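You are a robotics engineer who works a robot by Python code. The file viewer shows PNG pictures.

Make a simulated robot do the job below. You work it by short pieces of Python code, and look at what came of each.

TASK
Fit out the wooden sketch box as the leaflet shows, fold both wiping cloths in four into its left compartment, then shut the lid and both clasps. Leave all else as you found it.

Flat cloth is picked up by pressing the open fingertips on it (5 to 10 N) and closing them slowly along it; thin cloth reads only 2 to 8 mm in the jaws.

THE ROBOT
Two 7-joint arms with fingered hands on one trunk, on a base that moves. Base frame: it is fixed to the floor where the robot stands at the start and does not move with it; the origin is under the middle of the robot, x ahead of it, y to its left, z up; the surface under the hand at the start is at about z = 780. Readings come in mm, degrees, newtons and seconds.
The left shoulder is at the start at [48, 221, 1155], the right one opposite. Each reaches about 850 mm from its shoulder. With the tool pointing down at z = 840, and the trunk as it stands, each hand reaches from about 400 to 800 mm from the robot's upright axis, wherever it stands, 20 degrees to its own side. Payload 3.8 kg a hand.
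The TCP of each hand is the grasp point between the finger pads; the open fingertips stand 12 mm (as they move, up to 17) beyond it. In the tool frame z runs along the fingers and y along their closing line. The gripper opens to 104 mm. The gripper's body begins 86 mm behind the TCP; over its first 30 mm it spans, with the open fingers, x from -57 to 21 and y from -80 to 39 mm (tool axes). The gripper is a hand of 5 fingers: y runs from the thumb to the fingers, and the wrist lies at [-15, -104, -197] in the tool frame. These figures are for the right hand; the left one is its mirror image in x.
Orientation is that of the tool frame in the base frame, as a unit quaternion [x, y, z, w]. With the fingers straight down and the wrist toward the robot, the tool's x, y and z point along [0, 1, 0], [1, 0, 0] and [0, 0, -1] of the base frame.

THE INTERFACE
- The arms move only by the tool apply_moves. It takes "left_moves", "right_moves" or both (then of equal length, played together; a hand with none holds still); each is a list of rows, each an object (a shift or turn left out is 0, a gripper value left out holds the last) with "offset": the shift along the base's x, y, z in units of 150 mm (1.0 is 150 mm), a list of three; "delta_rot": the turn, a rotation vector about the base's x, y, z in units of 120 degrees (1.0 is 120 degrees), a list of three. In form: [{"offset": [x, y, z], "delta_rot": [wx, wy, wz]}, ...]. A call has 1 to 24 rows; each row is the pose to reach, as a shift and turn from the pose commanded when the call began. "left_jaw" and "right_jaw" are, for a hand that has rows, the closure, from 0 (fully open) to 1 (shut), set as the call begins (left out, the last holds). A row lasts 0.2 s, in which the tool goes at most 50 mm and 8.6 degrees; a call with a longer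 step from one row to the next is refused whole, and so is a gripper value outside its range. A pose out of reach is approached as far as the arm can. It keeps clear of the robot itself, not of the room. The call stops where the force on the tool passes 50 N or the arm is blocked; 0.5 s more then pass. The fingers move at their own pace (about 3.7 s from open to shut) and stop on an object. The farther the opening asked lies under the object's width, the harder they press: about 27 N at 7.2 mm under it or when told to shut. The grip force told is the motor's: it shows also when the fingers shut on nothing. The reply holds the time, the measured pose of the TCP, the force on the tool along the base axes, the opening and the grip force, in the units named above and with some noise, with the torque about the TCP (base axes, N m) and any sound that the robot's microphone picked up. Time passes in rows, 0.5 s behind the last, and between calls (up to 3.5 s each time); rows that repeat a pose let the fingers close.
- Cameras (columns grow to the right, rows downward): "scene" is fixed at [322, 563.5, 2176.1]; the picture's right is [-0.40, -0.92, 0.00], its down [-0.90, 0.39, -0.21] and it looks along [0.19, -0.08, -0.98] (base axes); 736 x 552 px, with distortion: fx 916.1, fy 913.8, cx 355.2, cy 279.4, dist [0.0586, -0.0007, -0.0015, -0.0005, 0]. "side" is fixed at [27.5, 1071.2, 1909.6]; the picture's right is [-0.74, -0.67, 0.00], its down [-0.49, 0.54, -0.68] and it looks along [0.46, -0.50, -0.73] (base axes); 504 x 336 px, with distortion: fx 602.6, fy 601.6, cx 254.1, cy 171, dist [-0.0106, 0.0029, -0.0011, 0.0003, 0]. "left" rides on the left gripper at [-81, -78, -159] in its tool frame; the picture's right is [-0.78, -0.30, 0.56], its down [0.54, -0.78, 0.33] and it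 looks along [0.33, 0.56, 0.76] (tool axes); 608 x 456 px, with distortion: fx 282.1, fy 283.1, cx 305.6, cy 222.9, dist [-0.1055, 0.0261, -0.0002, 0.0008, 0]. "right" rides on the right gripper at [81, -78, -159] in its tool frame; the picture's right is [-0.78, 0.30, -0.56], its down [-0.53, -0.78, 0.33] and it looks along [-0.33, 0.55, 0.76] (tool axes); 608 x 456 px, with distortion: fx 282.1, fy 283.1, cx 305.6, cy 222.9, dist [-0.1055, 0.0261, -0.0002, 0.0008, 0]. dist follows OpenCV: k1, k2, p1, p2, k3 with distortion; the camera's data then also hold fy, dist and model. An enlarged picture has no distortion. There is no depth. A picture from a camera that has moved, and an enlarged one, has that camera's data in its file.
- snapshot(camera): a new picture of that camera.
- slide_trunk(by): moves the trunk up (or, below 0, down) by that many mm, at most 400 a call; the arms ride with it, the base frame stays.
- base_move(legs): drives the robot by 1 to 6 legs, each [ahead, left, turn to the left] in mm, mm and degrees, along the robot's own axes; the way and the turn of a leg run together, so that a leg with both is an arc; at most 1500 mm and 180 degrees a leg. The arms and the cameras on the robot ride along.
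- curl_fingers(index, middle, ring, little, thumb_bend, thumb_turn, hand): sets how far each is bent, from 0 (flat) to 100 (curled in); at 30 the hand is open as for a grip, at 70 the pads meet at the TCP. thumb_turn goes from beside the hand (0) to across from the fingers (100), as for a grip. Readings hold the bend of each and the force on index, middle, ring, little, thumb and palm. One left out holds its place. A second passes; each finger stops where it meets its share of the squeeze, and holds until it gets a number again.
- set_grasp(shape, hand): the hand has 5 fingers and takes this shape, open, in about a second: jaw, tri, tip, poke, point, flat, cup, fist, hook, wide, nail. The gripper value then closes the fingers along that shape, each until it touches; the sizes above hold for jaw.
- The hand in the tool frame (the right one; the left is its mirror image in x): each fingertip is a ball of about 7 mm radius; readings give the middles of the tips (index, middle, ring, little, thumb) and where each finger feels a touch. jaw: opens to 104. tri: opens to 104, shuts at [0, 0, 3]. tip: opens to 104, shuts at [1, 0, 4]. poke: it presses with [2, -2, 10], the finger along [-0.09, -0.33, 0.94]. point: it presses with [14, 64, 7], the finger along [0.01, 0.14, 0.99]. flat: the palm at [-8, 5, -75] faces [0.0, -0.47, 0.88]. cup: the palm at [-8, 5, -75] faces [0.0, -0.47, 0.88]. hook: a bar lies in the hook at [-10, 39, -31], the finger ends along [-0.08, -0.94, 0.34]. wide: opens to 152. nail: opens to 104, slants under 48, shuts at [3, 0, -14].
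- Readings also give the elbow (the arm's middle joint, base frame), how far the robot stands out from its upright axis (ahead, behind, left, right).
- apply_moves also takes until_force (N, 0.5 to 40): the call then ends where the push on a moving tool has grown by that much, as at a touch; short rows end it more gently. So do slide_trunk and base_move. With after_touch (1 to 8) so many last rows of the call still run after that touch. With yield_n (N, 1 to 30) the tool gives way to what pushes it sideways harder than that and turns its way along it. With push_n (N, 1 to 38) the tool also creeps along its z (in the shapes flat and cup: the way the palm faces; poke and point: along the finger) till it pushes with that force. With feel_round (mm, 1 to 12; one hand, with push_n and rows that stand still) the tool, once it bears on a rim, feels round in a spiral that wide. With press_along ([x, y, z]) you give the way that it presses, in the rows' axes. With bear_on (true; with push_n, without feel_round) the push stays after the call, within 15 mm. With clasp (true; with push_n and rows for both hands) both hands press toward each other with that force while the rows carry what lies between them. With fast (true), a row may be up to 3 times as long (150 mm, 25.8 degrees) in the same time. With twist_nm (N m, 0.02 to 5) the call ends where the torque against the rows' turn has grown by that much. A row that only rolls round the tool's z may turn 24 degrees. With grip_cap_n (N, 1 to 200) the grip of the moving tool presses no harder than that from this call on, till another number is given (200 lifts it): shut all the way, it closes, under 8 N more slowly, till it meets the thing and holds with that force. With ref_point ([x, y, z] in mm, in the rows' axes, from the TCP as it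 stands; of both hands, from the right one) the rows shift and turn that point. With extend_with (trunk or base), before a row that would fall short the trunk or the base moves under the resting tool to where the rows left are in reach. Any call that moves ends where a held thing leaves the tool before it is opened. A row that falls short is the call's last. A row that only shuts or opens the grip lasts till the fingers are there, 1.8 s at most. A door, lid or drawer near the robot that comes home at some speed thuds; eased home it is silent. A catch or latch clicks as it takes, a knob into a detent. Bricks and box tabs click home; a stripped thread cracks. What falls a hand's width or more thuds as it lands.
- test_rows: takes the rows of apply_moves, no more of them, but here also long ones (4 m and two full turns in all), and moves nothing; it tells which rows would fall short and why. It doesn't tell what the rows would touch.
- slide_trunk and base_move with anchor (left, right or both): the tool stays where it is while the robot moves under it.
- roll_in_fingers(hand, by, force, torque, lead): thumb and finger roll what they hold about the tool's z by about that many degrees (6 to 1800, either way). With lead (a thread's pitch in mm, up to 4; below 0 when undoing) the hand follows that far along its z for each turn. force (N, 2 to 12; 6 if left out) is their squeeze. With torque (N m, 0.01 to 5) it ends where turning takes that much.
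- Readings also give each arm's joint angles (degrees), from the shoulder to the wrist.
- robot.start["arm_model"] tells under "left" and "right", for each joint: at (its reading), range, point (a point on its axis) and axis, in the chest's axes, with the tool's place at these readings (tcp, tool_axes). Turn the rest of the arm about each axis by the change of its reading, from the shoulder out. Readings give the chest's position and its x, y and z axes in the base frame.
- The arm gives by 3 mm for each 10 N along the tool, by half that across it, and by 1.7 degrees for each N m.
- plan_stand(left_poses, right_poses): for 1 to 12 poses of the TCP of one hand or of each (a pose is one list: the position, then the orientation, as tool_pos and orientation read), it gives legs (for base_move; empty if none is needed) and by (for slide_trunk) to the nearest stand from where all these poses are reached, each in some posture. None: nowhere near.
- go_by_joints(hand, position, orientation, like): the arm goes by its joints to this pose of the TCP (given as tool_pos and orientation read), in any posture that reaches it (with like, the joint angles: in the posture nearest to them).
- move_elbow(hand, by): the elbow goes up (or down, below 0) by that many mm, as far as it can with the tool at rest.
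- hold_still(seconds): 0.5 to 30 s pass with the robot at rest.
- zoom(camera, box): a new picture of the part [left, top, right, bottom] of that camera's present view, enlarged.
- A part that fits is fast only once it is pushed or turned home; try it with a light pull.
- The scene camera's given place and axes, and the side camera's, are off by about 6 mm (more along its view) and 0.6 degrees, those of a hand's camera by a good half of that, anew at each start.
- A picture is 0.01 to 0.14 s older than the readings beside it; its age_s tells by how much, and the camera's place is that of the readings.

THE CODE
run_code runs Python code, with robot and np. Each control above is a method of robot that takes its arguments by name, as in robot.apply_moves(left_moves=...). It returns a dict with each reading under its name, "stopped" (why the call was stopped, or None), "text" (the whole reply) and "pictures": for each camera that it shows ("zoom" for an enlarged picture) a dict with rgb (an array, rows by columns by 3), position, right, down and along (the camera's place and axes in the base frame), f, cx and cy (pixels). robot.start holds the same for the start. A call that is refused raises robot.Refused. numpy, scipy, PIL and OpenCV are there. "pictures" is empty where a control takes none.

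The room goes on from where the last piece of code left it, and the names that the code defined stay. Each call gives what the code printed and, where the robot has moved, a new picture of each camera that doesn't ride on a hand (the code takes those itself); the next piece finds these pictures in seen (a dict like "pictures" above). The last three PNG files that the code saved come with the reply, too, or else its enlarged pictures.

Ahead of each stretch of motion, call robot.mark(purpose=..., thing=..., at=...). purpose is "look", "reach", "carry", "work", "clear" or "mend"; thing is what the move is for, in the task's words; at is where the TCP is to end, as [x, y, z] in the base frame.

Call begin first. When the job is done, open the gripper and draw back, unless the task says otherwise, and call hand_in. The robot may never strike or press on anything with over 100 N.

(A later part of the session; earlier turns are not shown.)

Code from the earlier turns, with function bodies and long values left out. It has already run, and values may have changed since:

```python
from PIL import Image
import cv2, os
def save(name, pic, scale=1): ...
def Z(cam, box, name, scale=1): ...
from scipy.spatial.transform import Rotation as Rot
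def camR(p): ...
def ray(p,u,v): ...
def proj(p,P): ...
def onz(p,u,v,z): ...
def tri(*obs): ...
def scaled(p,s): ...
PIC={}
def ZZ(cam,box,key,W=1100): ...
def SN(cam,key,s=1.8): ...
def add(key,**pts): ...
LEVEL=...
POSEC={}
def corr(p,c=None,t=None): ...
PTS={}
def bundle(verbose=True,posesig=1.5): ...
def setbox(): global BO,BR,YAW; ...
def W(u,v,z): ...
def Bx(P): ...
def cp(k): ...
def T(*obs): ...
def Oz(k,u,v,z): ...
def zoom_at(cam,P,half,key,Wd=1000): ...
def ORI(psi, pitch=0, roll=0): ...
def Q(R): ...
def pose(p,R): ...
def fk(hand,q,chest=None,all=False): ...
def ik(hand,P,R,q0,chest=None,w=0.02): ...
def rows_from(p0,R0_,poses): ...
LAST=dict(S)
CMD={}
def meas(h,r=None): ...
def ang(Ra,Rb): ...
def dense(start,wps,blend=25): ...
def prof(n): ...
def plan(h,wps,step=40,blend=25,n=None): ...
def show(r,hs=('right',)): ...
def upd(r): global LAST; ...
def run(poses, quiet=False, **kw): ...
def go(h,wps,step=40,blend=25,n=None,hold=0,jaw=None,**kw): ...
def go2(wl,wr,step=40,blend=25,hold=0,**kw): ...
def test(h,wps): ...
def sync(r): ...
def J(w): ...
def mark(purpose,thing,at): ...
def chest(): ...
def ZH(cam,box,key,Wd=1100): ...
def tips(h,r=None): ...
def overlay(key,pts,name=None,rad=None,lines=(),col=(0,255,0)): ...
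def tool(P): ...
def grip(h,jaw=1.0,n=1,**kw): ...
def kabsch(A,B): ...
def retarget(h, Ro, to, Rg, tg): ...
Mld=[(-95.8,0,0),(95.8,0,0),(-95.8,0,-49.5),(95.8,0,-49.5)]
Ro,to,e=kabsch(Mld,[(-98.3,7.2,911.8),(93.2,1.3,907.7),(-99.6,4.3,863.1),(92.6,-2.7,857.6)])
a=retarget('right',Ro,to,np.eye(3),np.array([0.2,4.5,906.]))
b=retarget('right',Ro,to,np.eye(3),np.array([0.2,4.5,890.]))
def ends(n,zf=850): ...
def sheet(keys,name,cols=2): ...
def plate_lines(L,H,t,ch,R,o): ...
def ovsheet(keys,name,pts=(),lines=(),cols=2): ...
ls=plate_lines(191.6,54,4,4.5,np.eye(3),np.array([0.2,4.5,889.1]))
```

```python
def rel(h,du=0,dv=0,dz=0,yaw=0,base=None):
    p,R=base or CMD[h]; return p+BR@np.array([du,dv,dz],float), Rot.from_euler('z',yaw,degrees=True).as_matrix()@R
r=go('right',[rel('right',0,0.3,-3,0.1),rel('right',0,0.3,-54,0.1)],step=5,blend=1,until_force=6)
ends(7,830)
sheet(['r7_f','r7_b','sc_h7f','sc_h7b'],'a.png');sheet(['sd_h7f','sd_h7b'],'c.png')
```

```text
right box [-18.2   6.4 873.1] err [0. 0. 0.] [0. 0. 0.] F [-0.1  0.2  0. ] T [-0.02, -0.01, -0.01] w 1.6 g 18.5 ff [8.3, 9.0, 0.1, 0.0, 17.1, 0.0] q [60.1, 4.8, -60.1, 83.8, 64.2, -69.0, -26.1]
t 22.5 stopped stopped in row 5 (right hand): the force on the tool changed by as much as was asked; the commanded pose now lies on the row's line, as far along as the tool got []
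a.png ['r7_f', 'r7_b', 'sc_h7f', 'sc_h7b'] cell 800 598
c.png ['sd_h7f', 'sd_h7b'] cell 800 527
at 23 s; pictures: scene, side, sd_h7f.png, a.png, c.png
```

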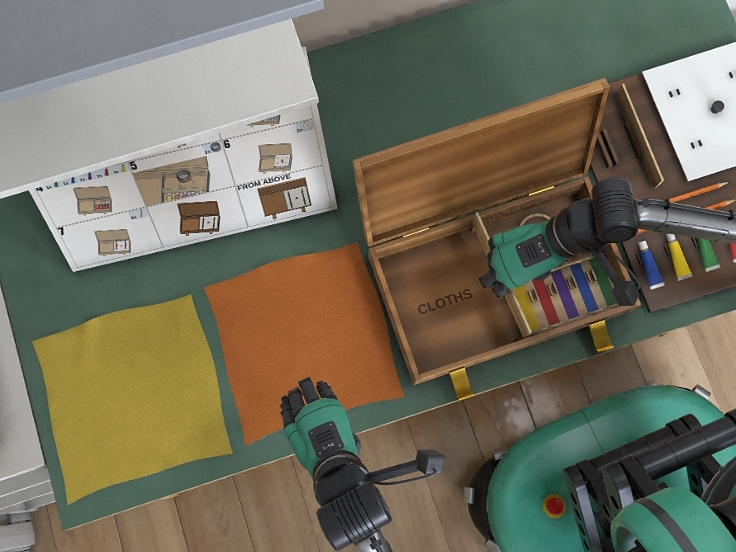

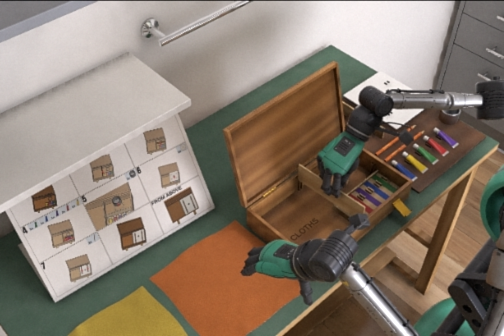

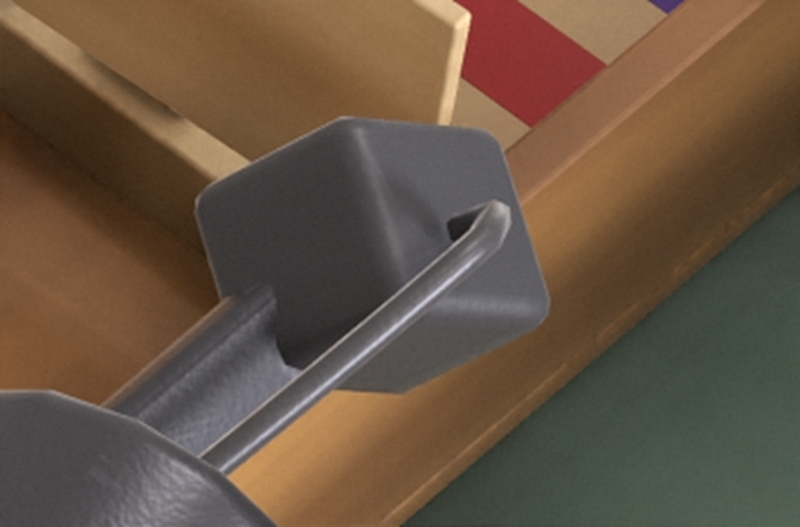

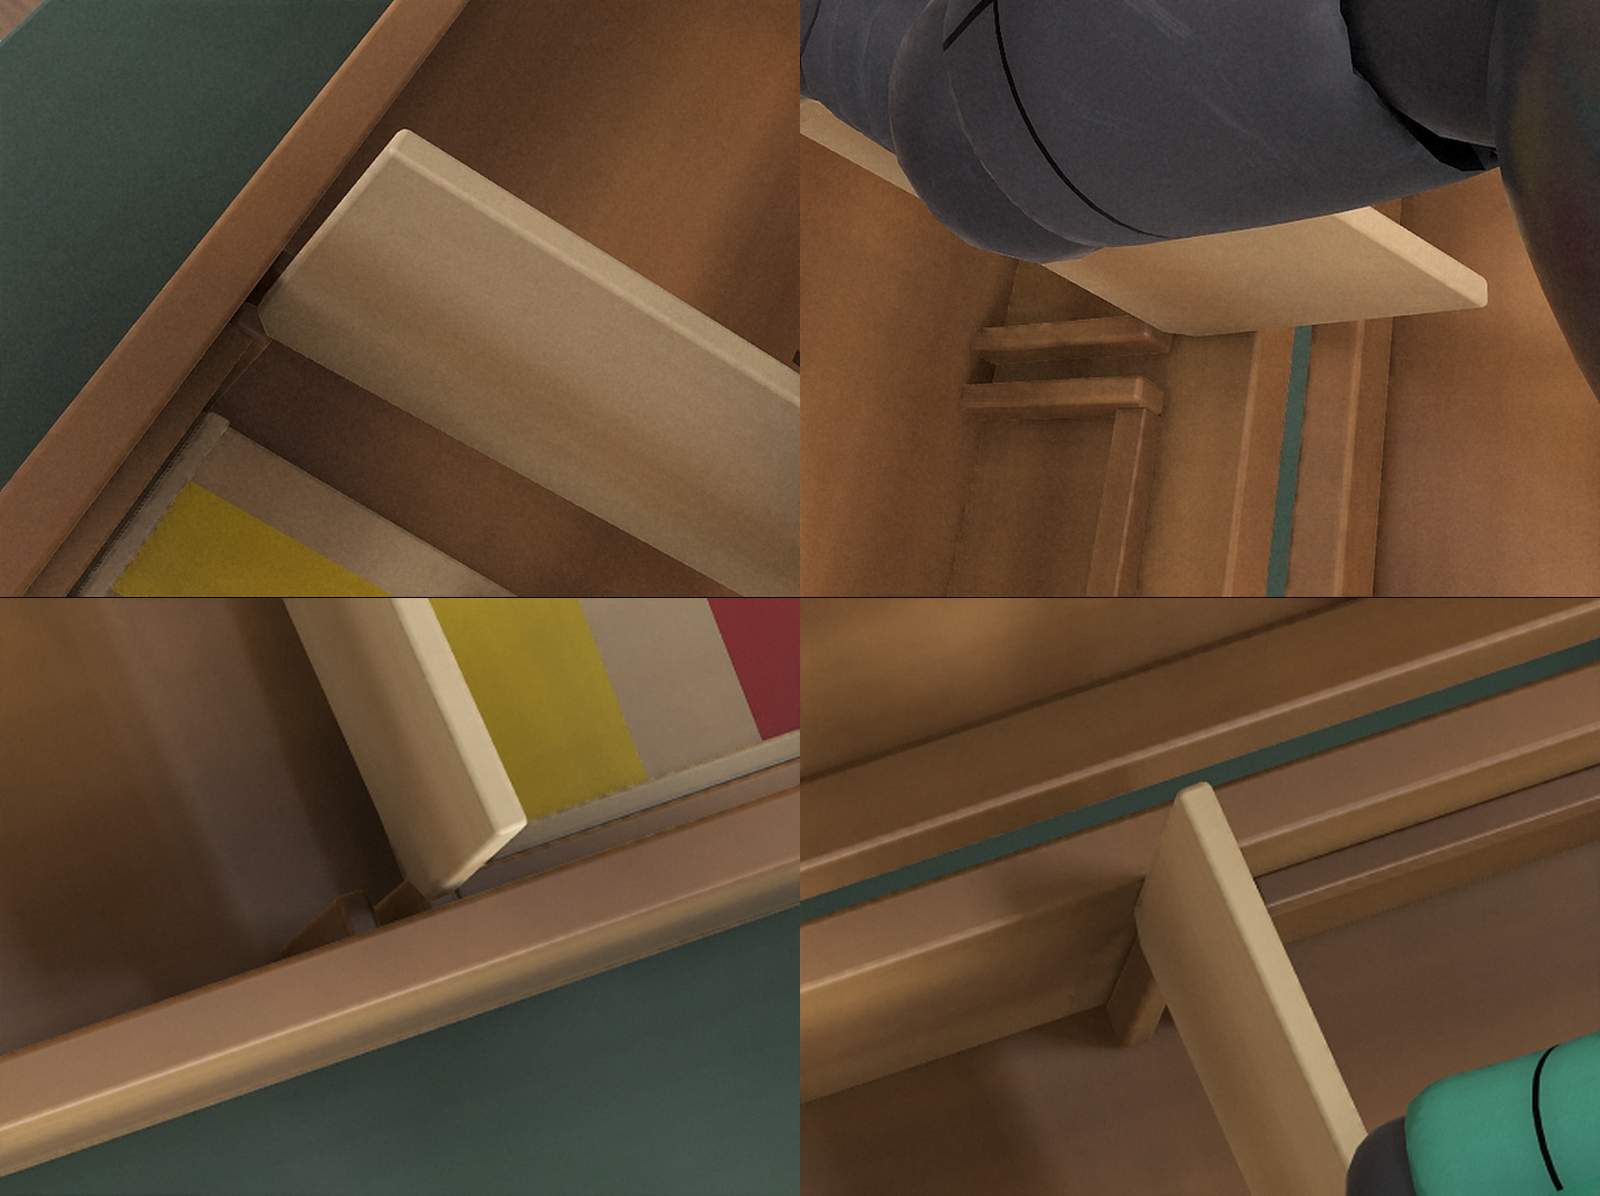

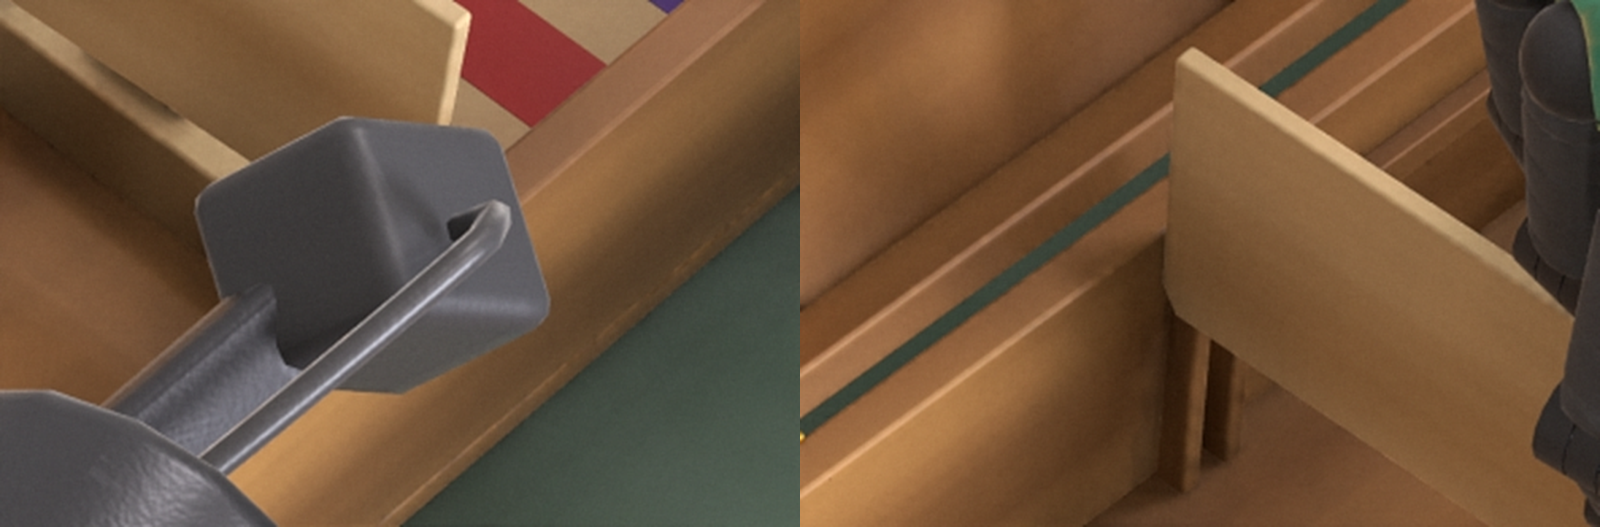

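```python
POSEC['r7']=POSEC['r5']
FT=T(('sc_h7f',509,229),('sd_h7f',462,17),('r7_f',398,138));BT=T(('sc_h7b',395,187),('sd_h7b',386,51),('r7_b',687,292))
FB=T(('sc_h7f',440,296),('r7_f',264,302));BB=T(('sc_h7b',335,309),('sd_h7b',365,287))
print(FT,BT,FB,BB)
print(LAST['right_fingertips'],LAST['right_bend'])
print(LAST['text'])
Ro,to,e=kabsch(Mld,[FT[0],BT[0],FB[0],BB[0]-[0,1.8,0]])
print(Rot.from_matrix(Ro).as_euler('xyz',degrees=True).round(2).tolist(),to,e)
```

```text
(array([-95.3,   1.9, 882.3]), [0.5, 0.1, 0.6]) (array([ 96.2,  11.9, 882.3]), [0.3, 0.2, 0.2]) (array([-95.3,   0.9, 832.7]), [0.3, 0.3]) (array([ 96.8,  12.2, 831.7]), [0.4, 0.4])
[[8.8, 6.5, 3.1], [-9.3, 6.0, 2.6], [-24.3, -4.0, -66.4], [-37.5, -4.8, -71.2], [-1.3, -6.5, 2.3]] [71.0, 70.0, 100.0, 100.0, 69.0, 100.0]
clock: 22.5
left_tool_pos: [396.5, 578.6, 960.6]
left_orientation: [0.709, 0.705, 0.004, -0.002]
left_wrist_force: [-0.3, 0.0, 0.2]
left_ft_torque: [0.01, -0.03, 0.0]
left_width: 103.7
left_gripper_force: 0.1
left_shape: jaw
left_bend: [30.0, 30.0, 30.0, 30.0, 30.0, 97.0]
left_finger forces: [0.1, 0.0, 0.1, 0.1, 0.0, 0.0]
left_fingertips: [[-6.0, 57.7, 3.8], [11.2, 59.0, 4.3], [27.9, 59.8, -0.6], [43.0, 56.7, -19.1], [0.1, -59.1, 1.6]]
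left_joint angles: [-13.3, 42.2, 53.2, 124.8, 63.0, -92.3, -6.4]
left_elbow: [33.0, 532.1, 963.0]
right_tool_pos: [492.0, 267.8, 873.1]
right_orientation: [0.023, 0.999, 0.031, 0.013]
right_wrist_force: [-0.1, 0.2, 0.0]
right_ft_torque: [-0.02, -0.01, -0.01]
right_width: 1.6
right_gripper_force: 18.5
right_shape: tri
right_bend: [71.0, 70.0, 100.0, 100.0, 69.0, 100.0]
right_finger forces: [8.3, 9.0, 0.1, 0.0, 17.1, 0.0]
right_fingertips: [[8.8, 6.5, 3.1], [-9.3, 6.0, 2.6], [-24.3, -4.0, -66.4], [-37.5, -4.8, -71.2], [-1.3, -6.5, 2.3]]
right_touch: [[9.2, 1.1, 3.6], [-8.2, 1.6, 2.1], -, -, [-0.9, -3.1, 1.3]]
right_joint angles: [60.1, 4.8, -60.1, 83.8, 64.2, -69.0, -26.1]
right_elbow: [328.8, -123.1, 990.1]
right joints allow a turn about the tool's z of: [110.0, -70.0]
trunk travel left (down, up): [-234.0, 223.0]
robot x, y, heading: [39.5, 96.0, -0.1]
stands out: [510.0, 360.0, 540.0, 350.0]
chest position: [48.0, 97.9, 1161.2]
chest axes: [[0.9914, -0.0016, -0.131], [0.0016, 1.0, -0.0003], [0.131, 0.0001, 0.9914]]
stopped in row 5 (right hand): the force on the tool changed by as much as was asked; the commanded pose now lies on the row's line, as far along as the tool got
[-1.53, 0.12, 2.91] [  0.6   6.9 882. ] [0.3 0.5 0.2 0.8]
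at 23 s; pictures: none, as the robot has not moved
```

```python
mark('mend','long divider',W(-18,4,875))
a=retarget('right',Ro,to,np.eye(3),np.array([0.3,4.5,885.]))
r=go('right',[a],n=3,hold=2); print(r['right_fingertips'],r['chest position'])
ends(8,830); POSEC['r8']=POSEC['r5']
ls=plate_lines(191.6,54,4,4.5,np.eye(3),np.array([0.3,4.5,885]))
ovsheet(['r8_f','r8_b','sc_h8f','sc_h8b'],'a.png',[PTS[n] for n in ['rFL','rFR','rBL','rBR']],ls)
ovsheet(['sd_h8f','sd_h8b'],'c.png',[PTS[n] for n in ['rFL','rFR','rBL','rBR']],ls)
for f in os.listdir('.'):
    if f.endswith('.png') and f not in('a.png','c.png'): os.remove(f)
```

```text
right box [-19.    4.2 875.5] err [-0.6 -0.9 -0.6] [ 0.3 -0.2 -0.3] F [-0.2  0.2 -0.3] T [-0.01, 0.03, -0.01] w 2.0 g 18.5 ff [8.2, 8.6, 0.0, 0.0, 16.9, 0.1] q [58.4, 6.6, -59.7, 87.3, 61.6, -67.1, -22.3]
t 23.7 stopped None []
[[8.6, 6.0, 2.4], [-9.3, 6.0, 2.6], [-24.3, -4.0, -66.4], [-37.5, -4.8, -71.2], [-1.3, -6.5, 2.3]] [47.9, 97.7, 1161.3]
a.png ['_r8_f', '_r8_b', '_sc_h8f', '_sc_h8b'] cell 800 598
c.png ['_sd_h8f', '_sd_h8b'] cell 800 527
at 24 s; pictures: scene, side, a.png, c.png
```

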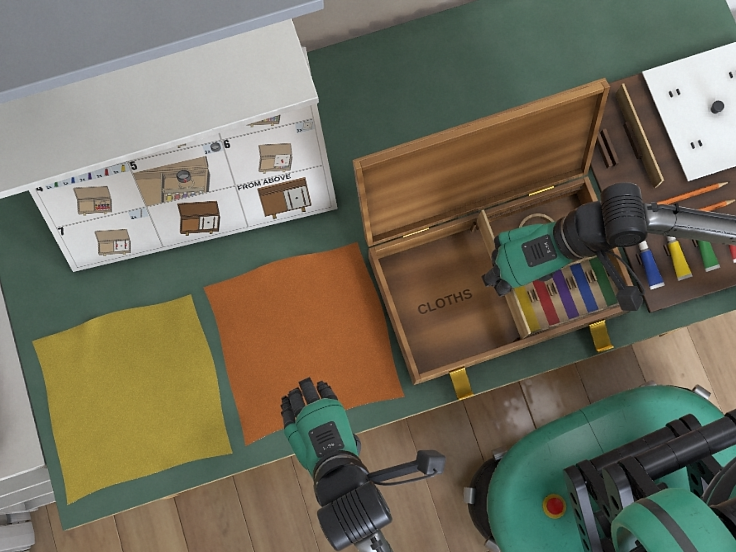

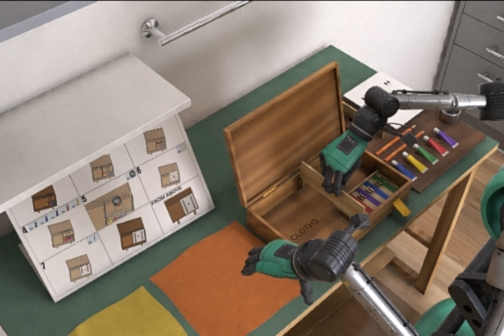

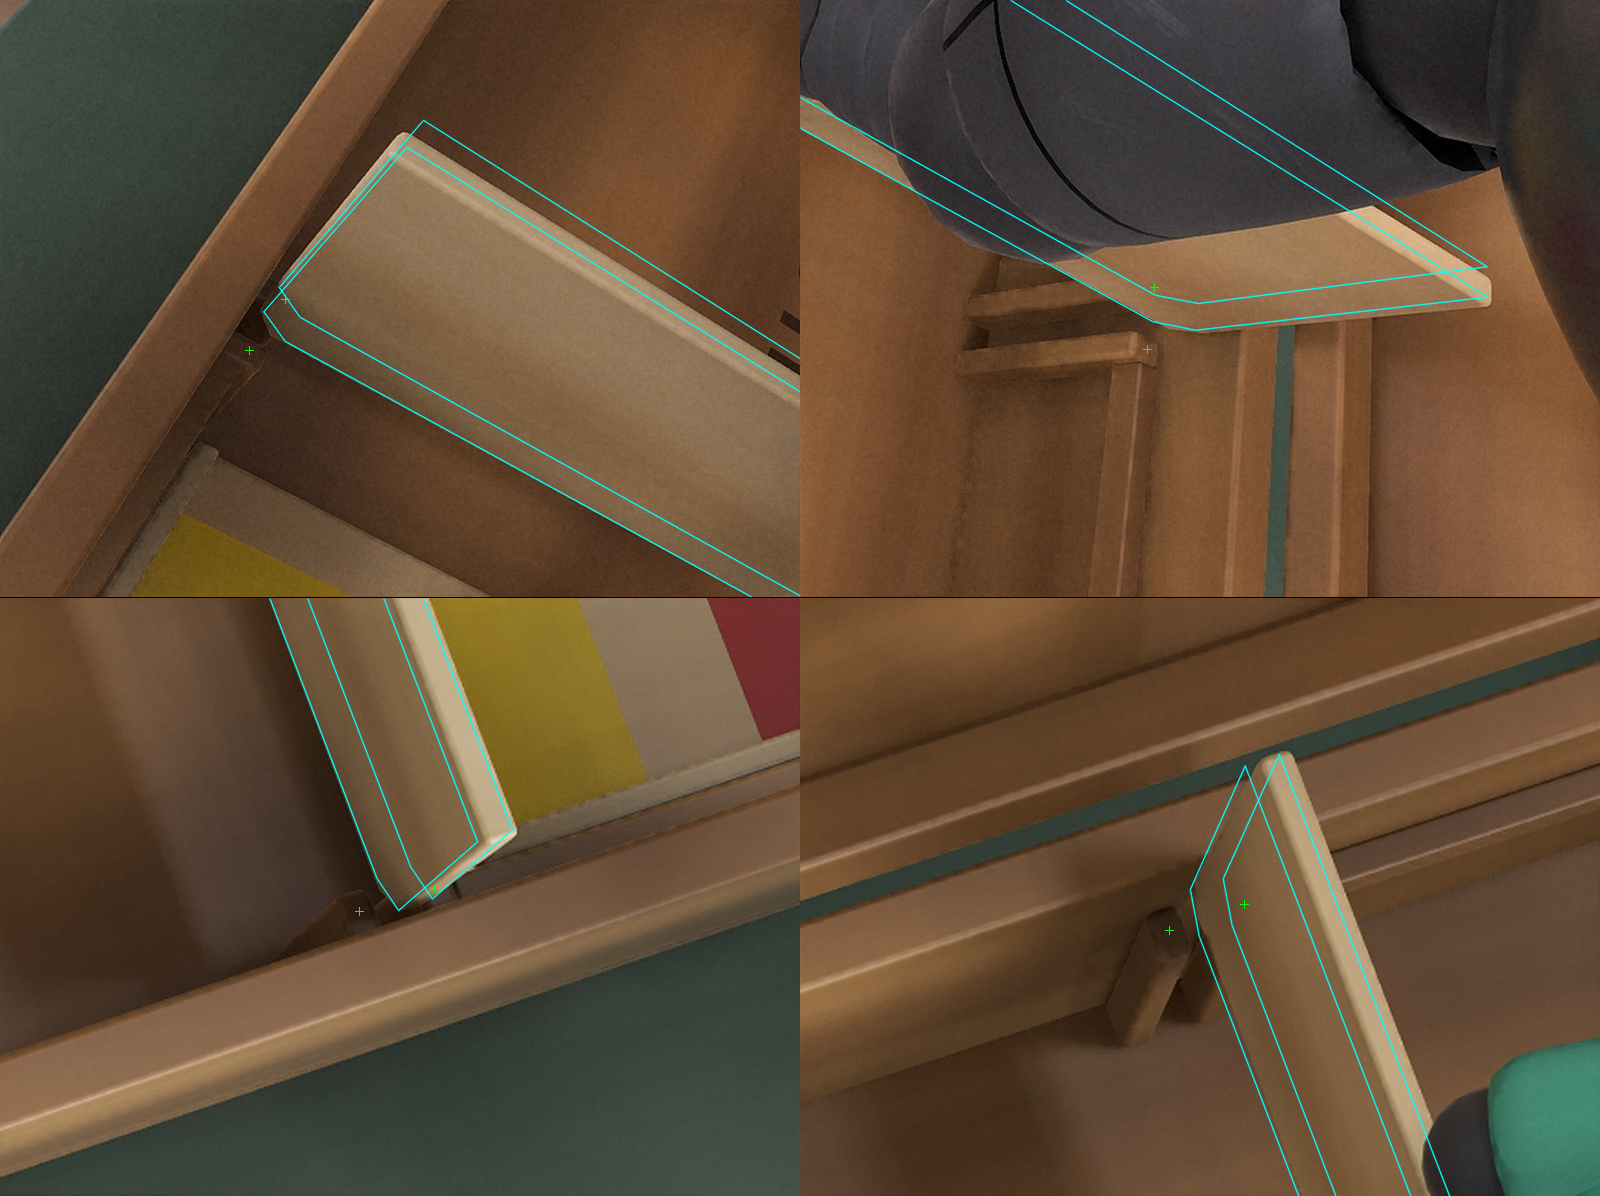

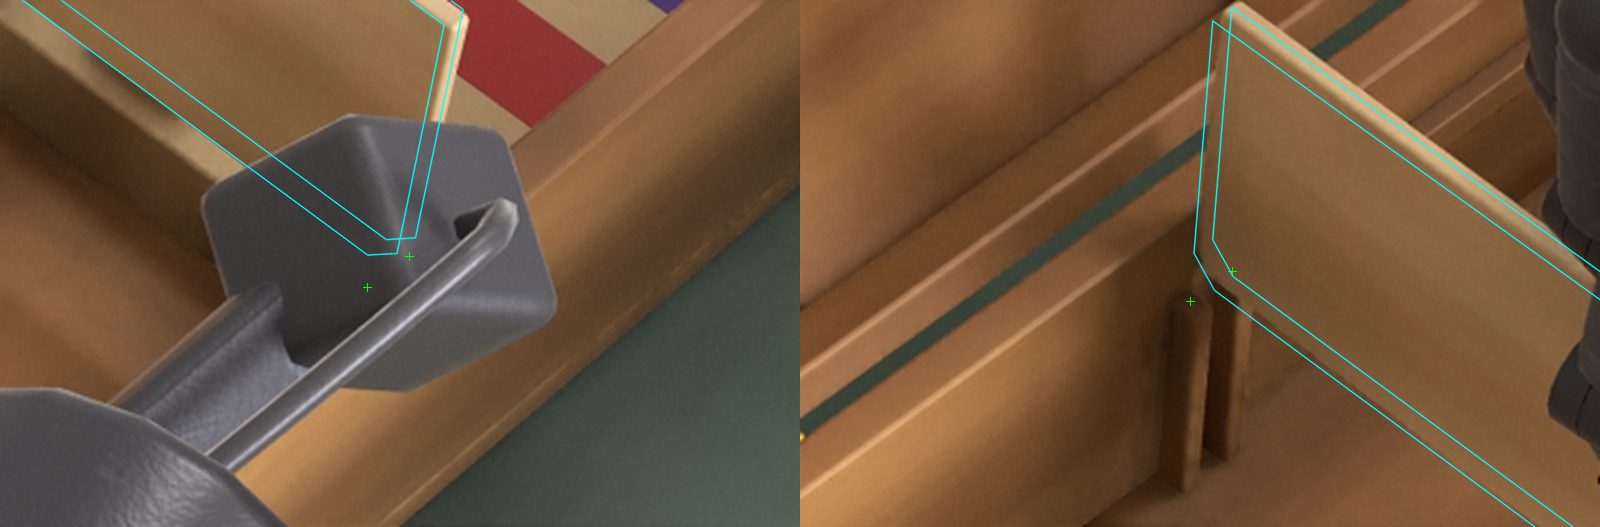

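```python
mark('carry','long divider',W(-18,4.5,832))
b=CMD['right']
ps=[rel('right',0,0.5,-z,0.25,base=b) for z in (0.5,1.5,2.5,3.5,4.5,6,8,10)]
r=run({'right':ps},until_force=3); print(r['right_fingertips'])
ends(9,830); POSEC['r9']=POSEC['r5']
sheet(['r9_f','r9_b','sc_h9f','sc_h9b'],'a.png')
def keep(*names):
    for f in os.listdir('.'):
        if f.endswith('.png') and f not in names: os.remove(f)
keep('a.png')
```

```text
right box [-18.7   4.9 867.8] err [0. 0. 0.] [0. 0. 0.] F [-0.9  0.  -0.1] T [0.01, 0.02, 0.0] w 2.0 g 18.1 ff [8.2, 8.5, 0.1, 0.0, 16.9, 0.1] q [58.0, 6.4, -60.0, 86.4, 61.9, -66.5, -23.6]
t 26.0 stopped stopped in row 8 (right hand): the force on the tool changed by as much as was asked; the commanded pose now lies on the row's line, as far along as the tool got []
[[8.6, 6.0, 2.4], [-9.3, 6.0, 2.6], [-24.3, -4.0, -66.4], [-37.5, -4.8, -71.2], [-0.3, -6.6, 1.9]]
a.png ['r9_f', 'r9_b', 'sc_h9f', 'sc_h9b'] cell 800 598
at 26 s; pictures: scene, side, a.png
```

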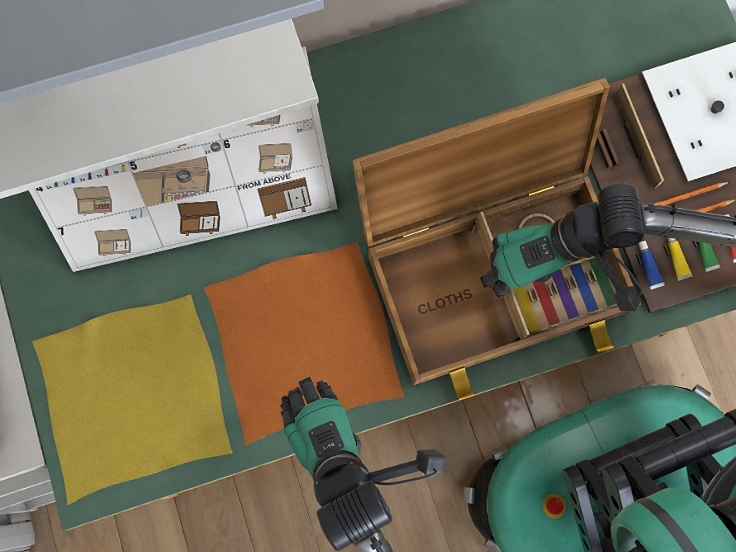

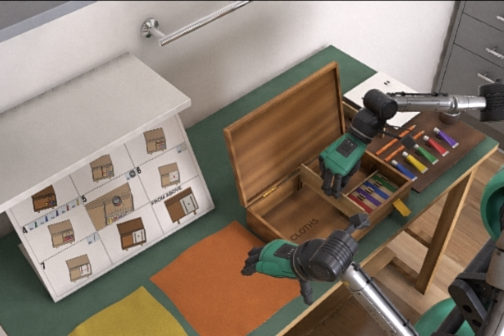

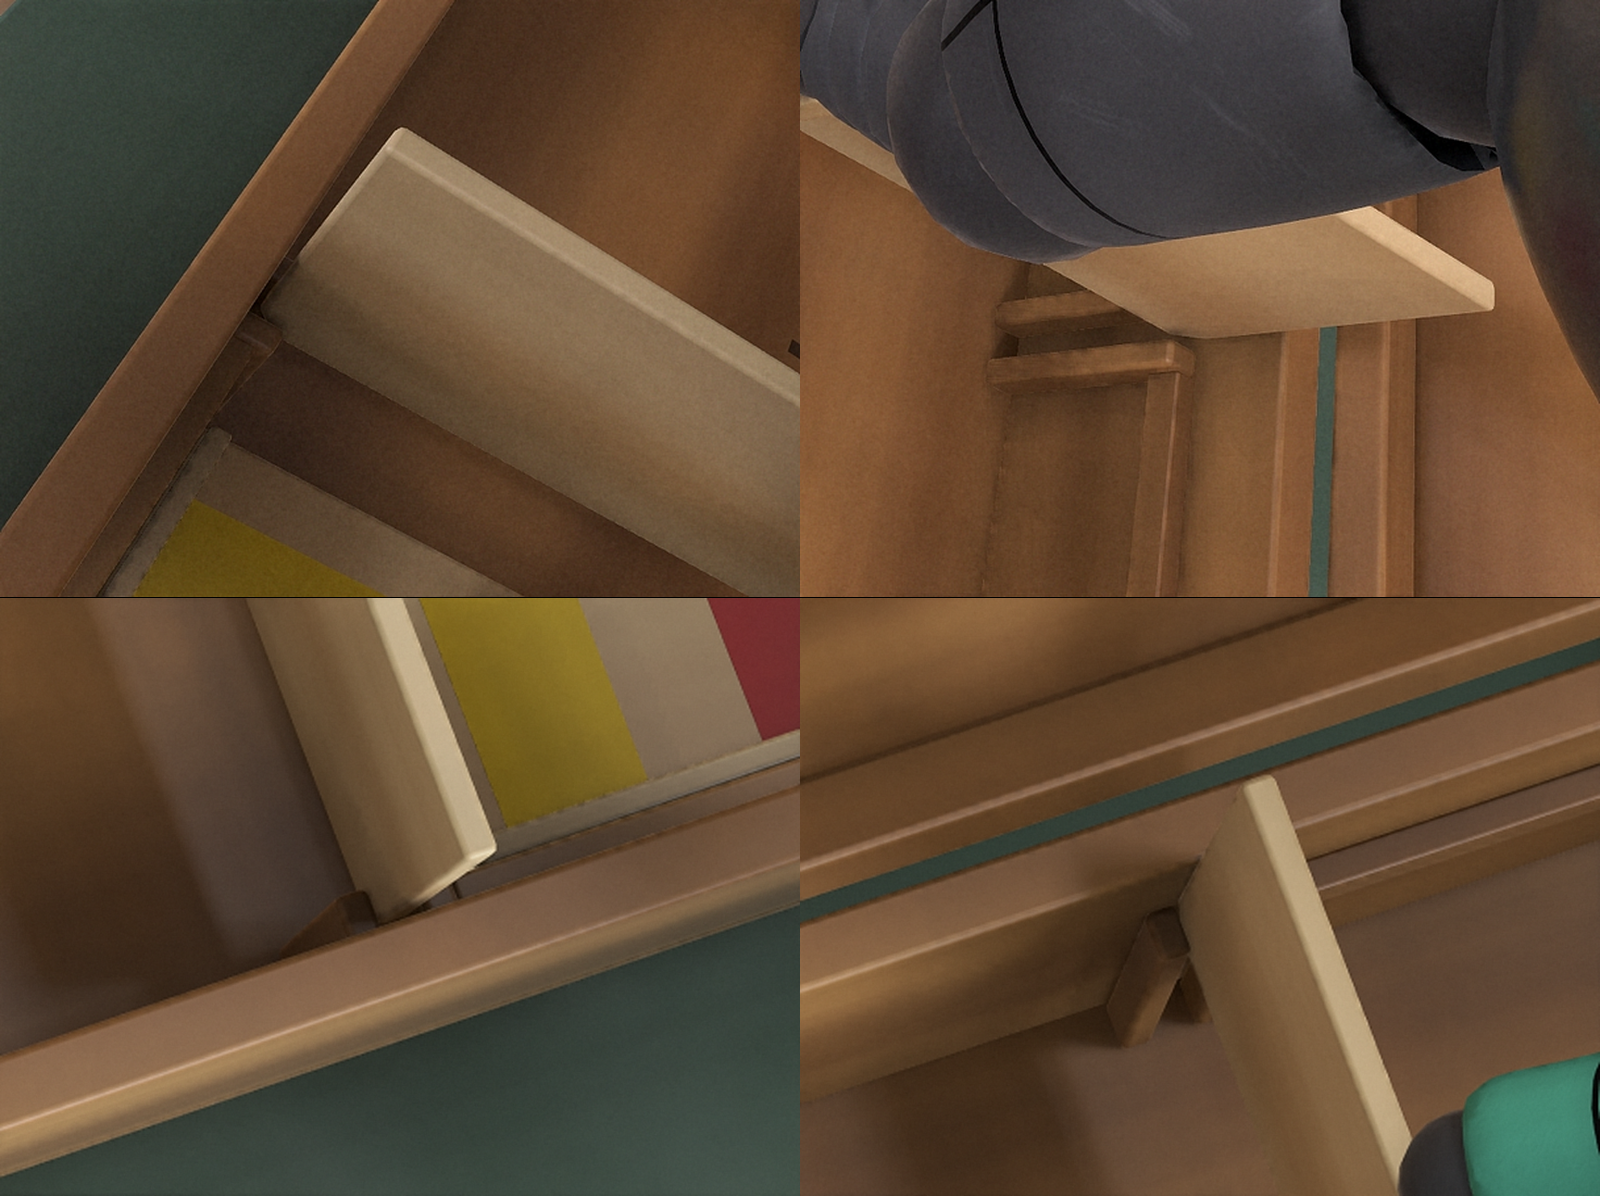

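```python
print('FT',T(('sc_h9f',479,256),('r9_f',394,137)),'BT',T(('sc_h9b',457,180),('r9_b',694,296)))
ls=plate_lines(191.6,54,4,4.5,np.eye(3),np.array([0.3,4.4,877.5]))
zoom_at('side',W(95,4,835),14,'sd_h9c',800);zoom_at('scene',W(95,4,835),20,'sc_h9c',800)
ZH('right',[325,325,385,370],'r9_c',800)
sheet(['sd_h9c','sc_h9c','r9_c'],'a.png'); keep('a.png')
```

```text
FT (array([-96.4,   4.6, 875.1]), [0.5, 0.5]) BT (array([ 95.9,   4.4, 878.6]), [0.1, 0.1])
a.png ['sd_h9c', 'sc_h9c', 'r9_c'] cell 800 598
at 26 s; pictures: a.png
```

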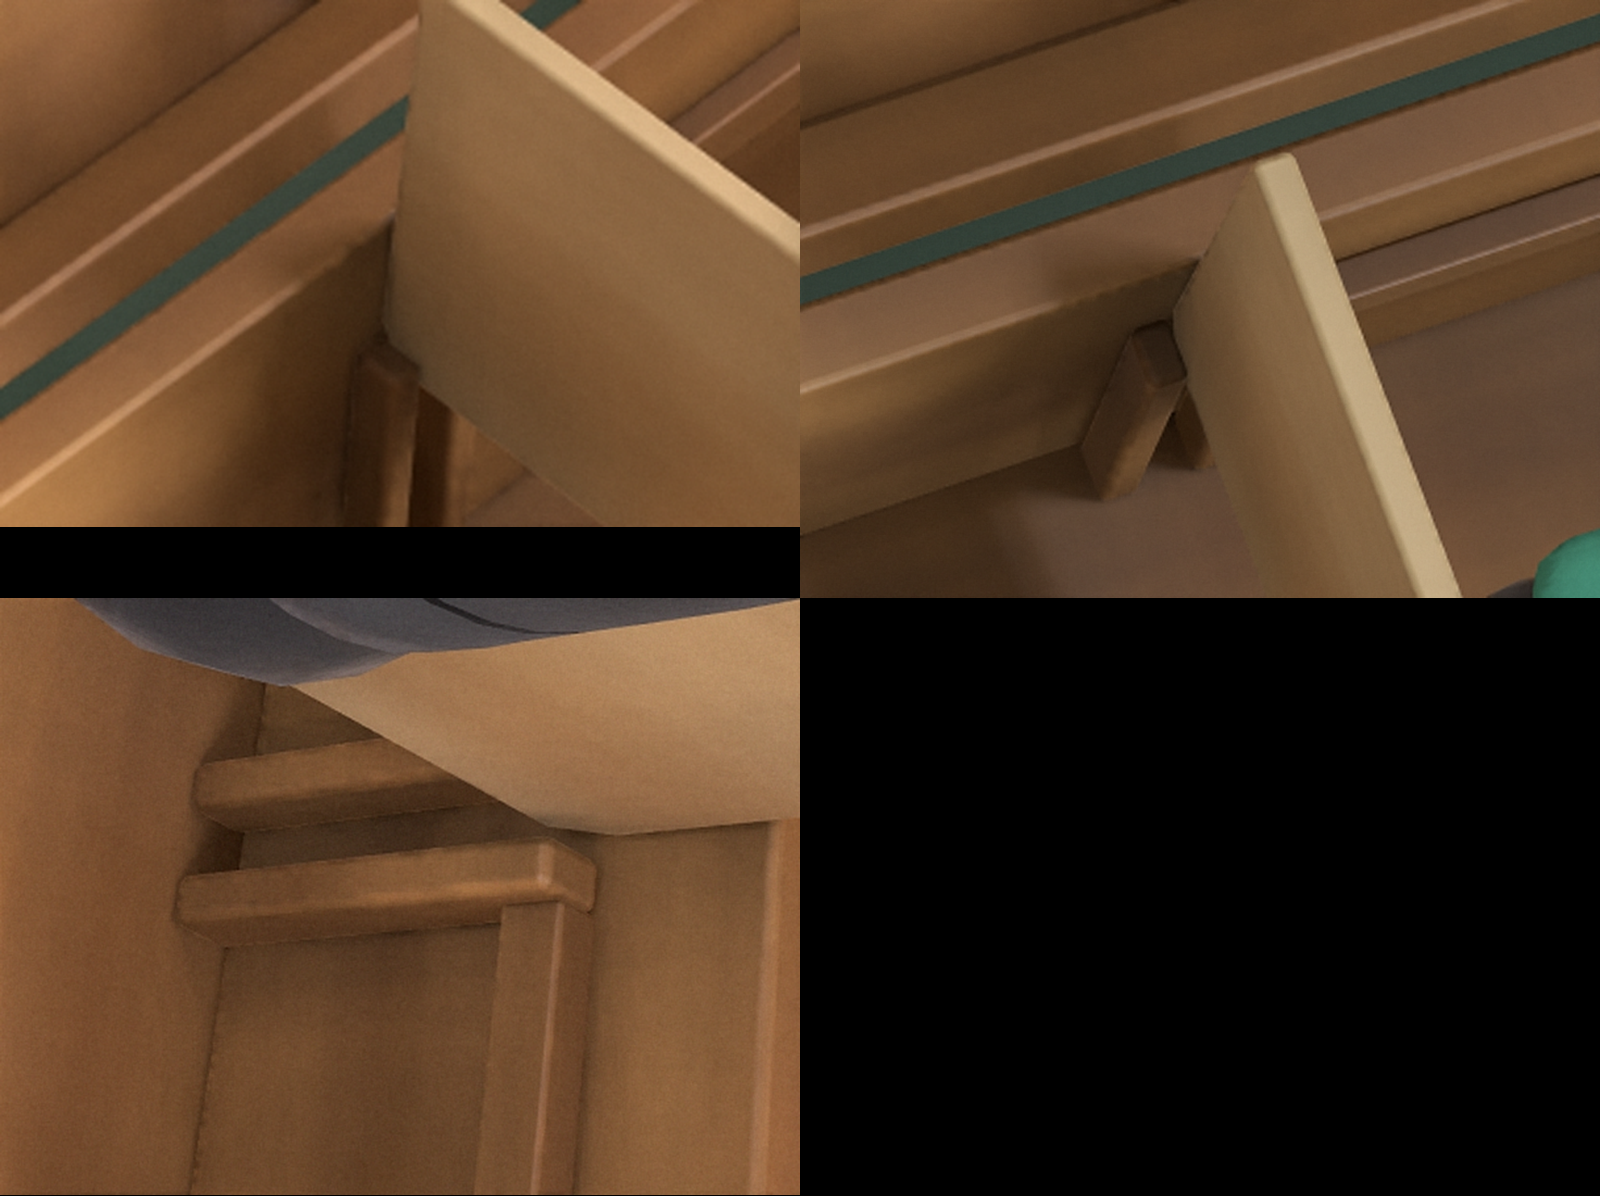

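```python
b=CMD['right']
ps=[rel('right',0,-0.45,-z,-0.32,base=b) for z in (-0.5,0,1,2.5,4,6,9,12,16,20,24,28,32,35,38,41)]
r=run({'right':ps},until_force=5); print(r['right_fingertips'])
ends(10,830); POSEC['r10']=POSEC['r5']
sheet(['r10_f','r10_b','sc_h10f','sc_h10b'],'a.png');keep('a.png')
```

```text
right box [-18.2   4.7 832.8] err [0. 0. 0.] [0. 0. 0.] F [-0.1  0.   1.7] T [0.01, 0.02, 0.01] w 2.0 g 18.2 ff [8.4, 8.9, 0.0, 0.0, 17.4, 0.1] q [55.2, 6.5, -61.3, 83.9, 60.5, -62.9, -25.9]
t 29.9 stopped stopped in row 16 (right hand): the force on the tool changed by as much as was asked; the commanded pose now lies on the row's line, as far along as the tool got []
[[8.6, 6.0, 2.4], [-9.3, 6.0, 2.6], [-24.3, -4.0, -66.4], [-37.5, -4.8, -71.2], [-0.3, -6.6, 1.9]]
a.png ['r10_f', 'r10_b', 'sc_h10f', 'sc_h10b'] cell 800 598
at 30 s; pictures: scene, side, a.png
```

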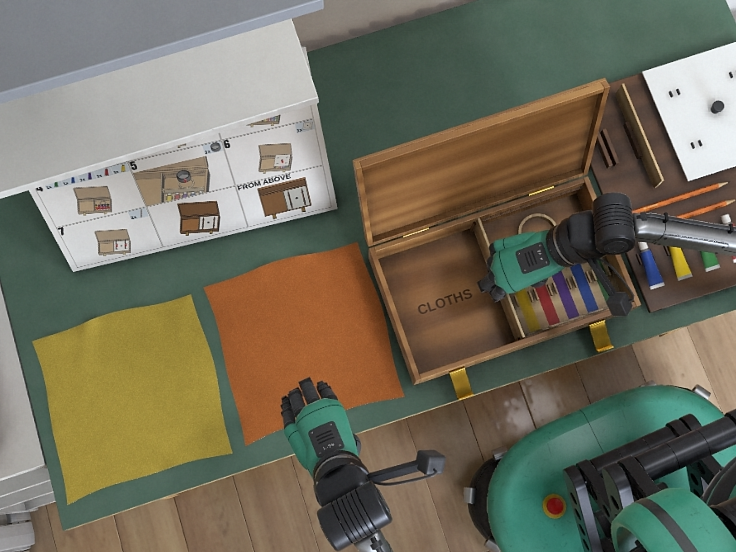

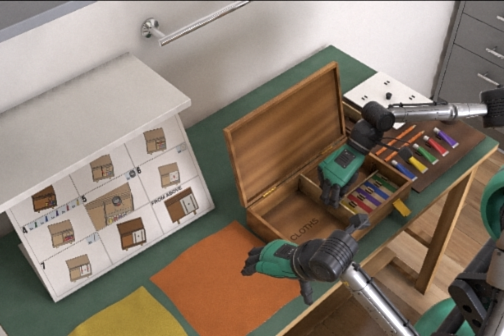

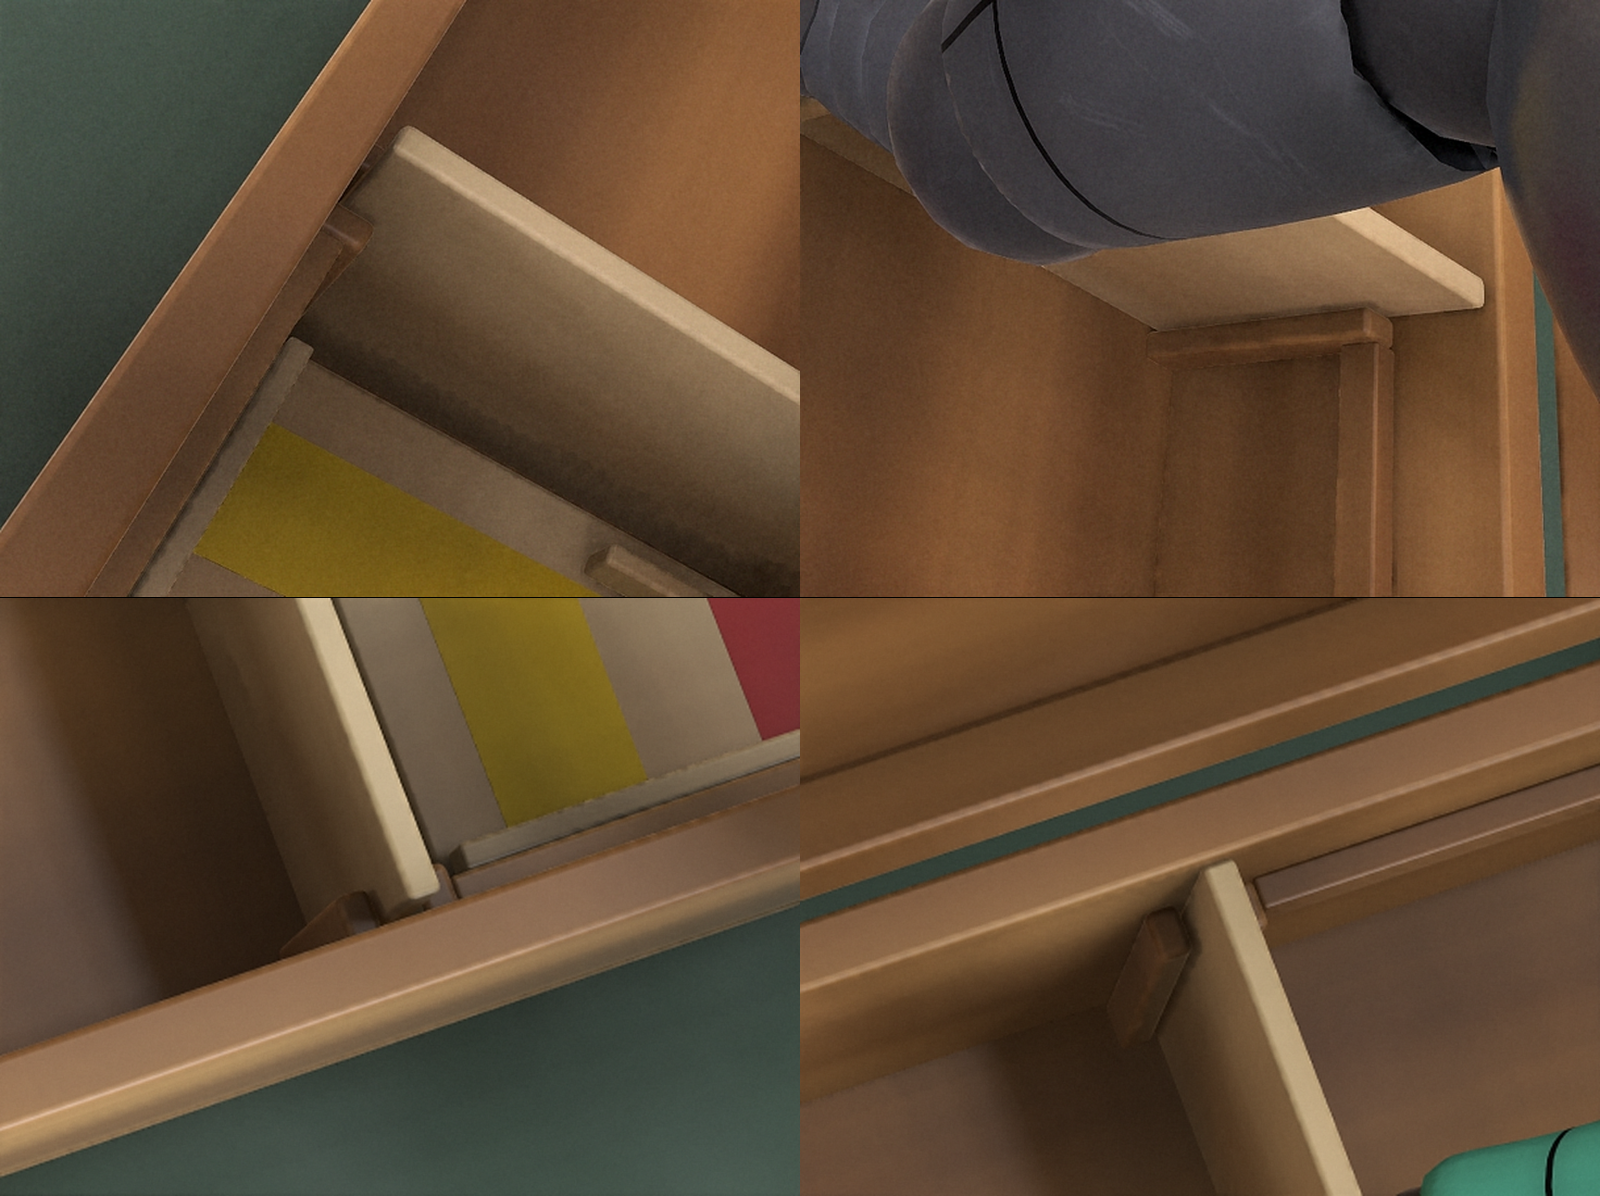

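```python
mark('clear','long divider',W(-18,4,875))
r=grip('right',J(22))
mark('reach','short divider',W(146.6,-284.3,823.5))
r=go('right',[rel('right',0,0,42),(W(0,-200,885),ORI(89)),(W(110,-284,880),ORI(89)),(W(146.6,-284.3,862),ORI(89)),(W(146.6,-284.3,823.5),ORI(89))],step=38,blend=16,hold=1)
ZH('right',[150,150,410,380],'r11_a',900)
zoom_at('side',W(146,-284,840),40,'sd_h11',900)
zoom_at('scene',W(4,0,830),30,'sc_ribL',800);zoom_at('scene',W(4,-165,830),30,'sc_ribR',800)
overlay('r11_a',[PTS['sdF'],PTS['sdB'],PTS['plFL']])
sheet(['sc_ribL','sc_ribR'],'a.png');keep('a.png','r11_a.png','sd_h11.png')
```

```text
right box [-18.2   4.8 832.3] err [ 0.   0.1 -0.5] [0. 0. 0.] F [0.  0.1 0. ] T [0.0, -0.01, -0.01] w 22.2 g 0.1 ff [0.1, 0.0, 0.0, 0.1, 0.0, 0.0] q [55.1, 6.5, -61.3, 83.9, 60.5, -62.8, -25.9]
t 31.6 stopped None []
[[9.9, 18.0, 4.4], [-7.9, 17.6, 4.0], [-25.1, -6.8, -56.3], [-37.1, -7.9, -63.9], [1.3, -17.6, 1.9]]
right box [ 146.6 -284.7  822.8] err [-0.  -0.4 -0.7] [-0.1  0.   0.1] F [ 0.1  0.  -0.1] T [0.0, 0.02, 0.0] w 22.2 g 0.1 ff [0.1, 0.0, 0.0, 0.1, 0.0, 0.0] q [61.7, 25.3, -44.7, 59.9, 82.2, -79.0, -66.7]
t 35.1 stopped None []
a.png ['sc_ribL', 'sc_ribR'] cell 800 598
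at 35 s; pictures: scene, side, sd_h11.png, r11_a.png, a.png
```

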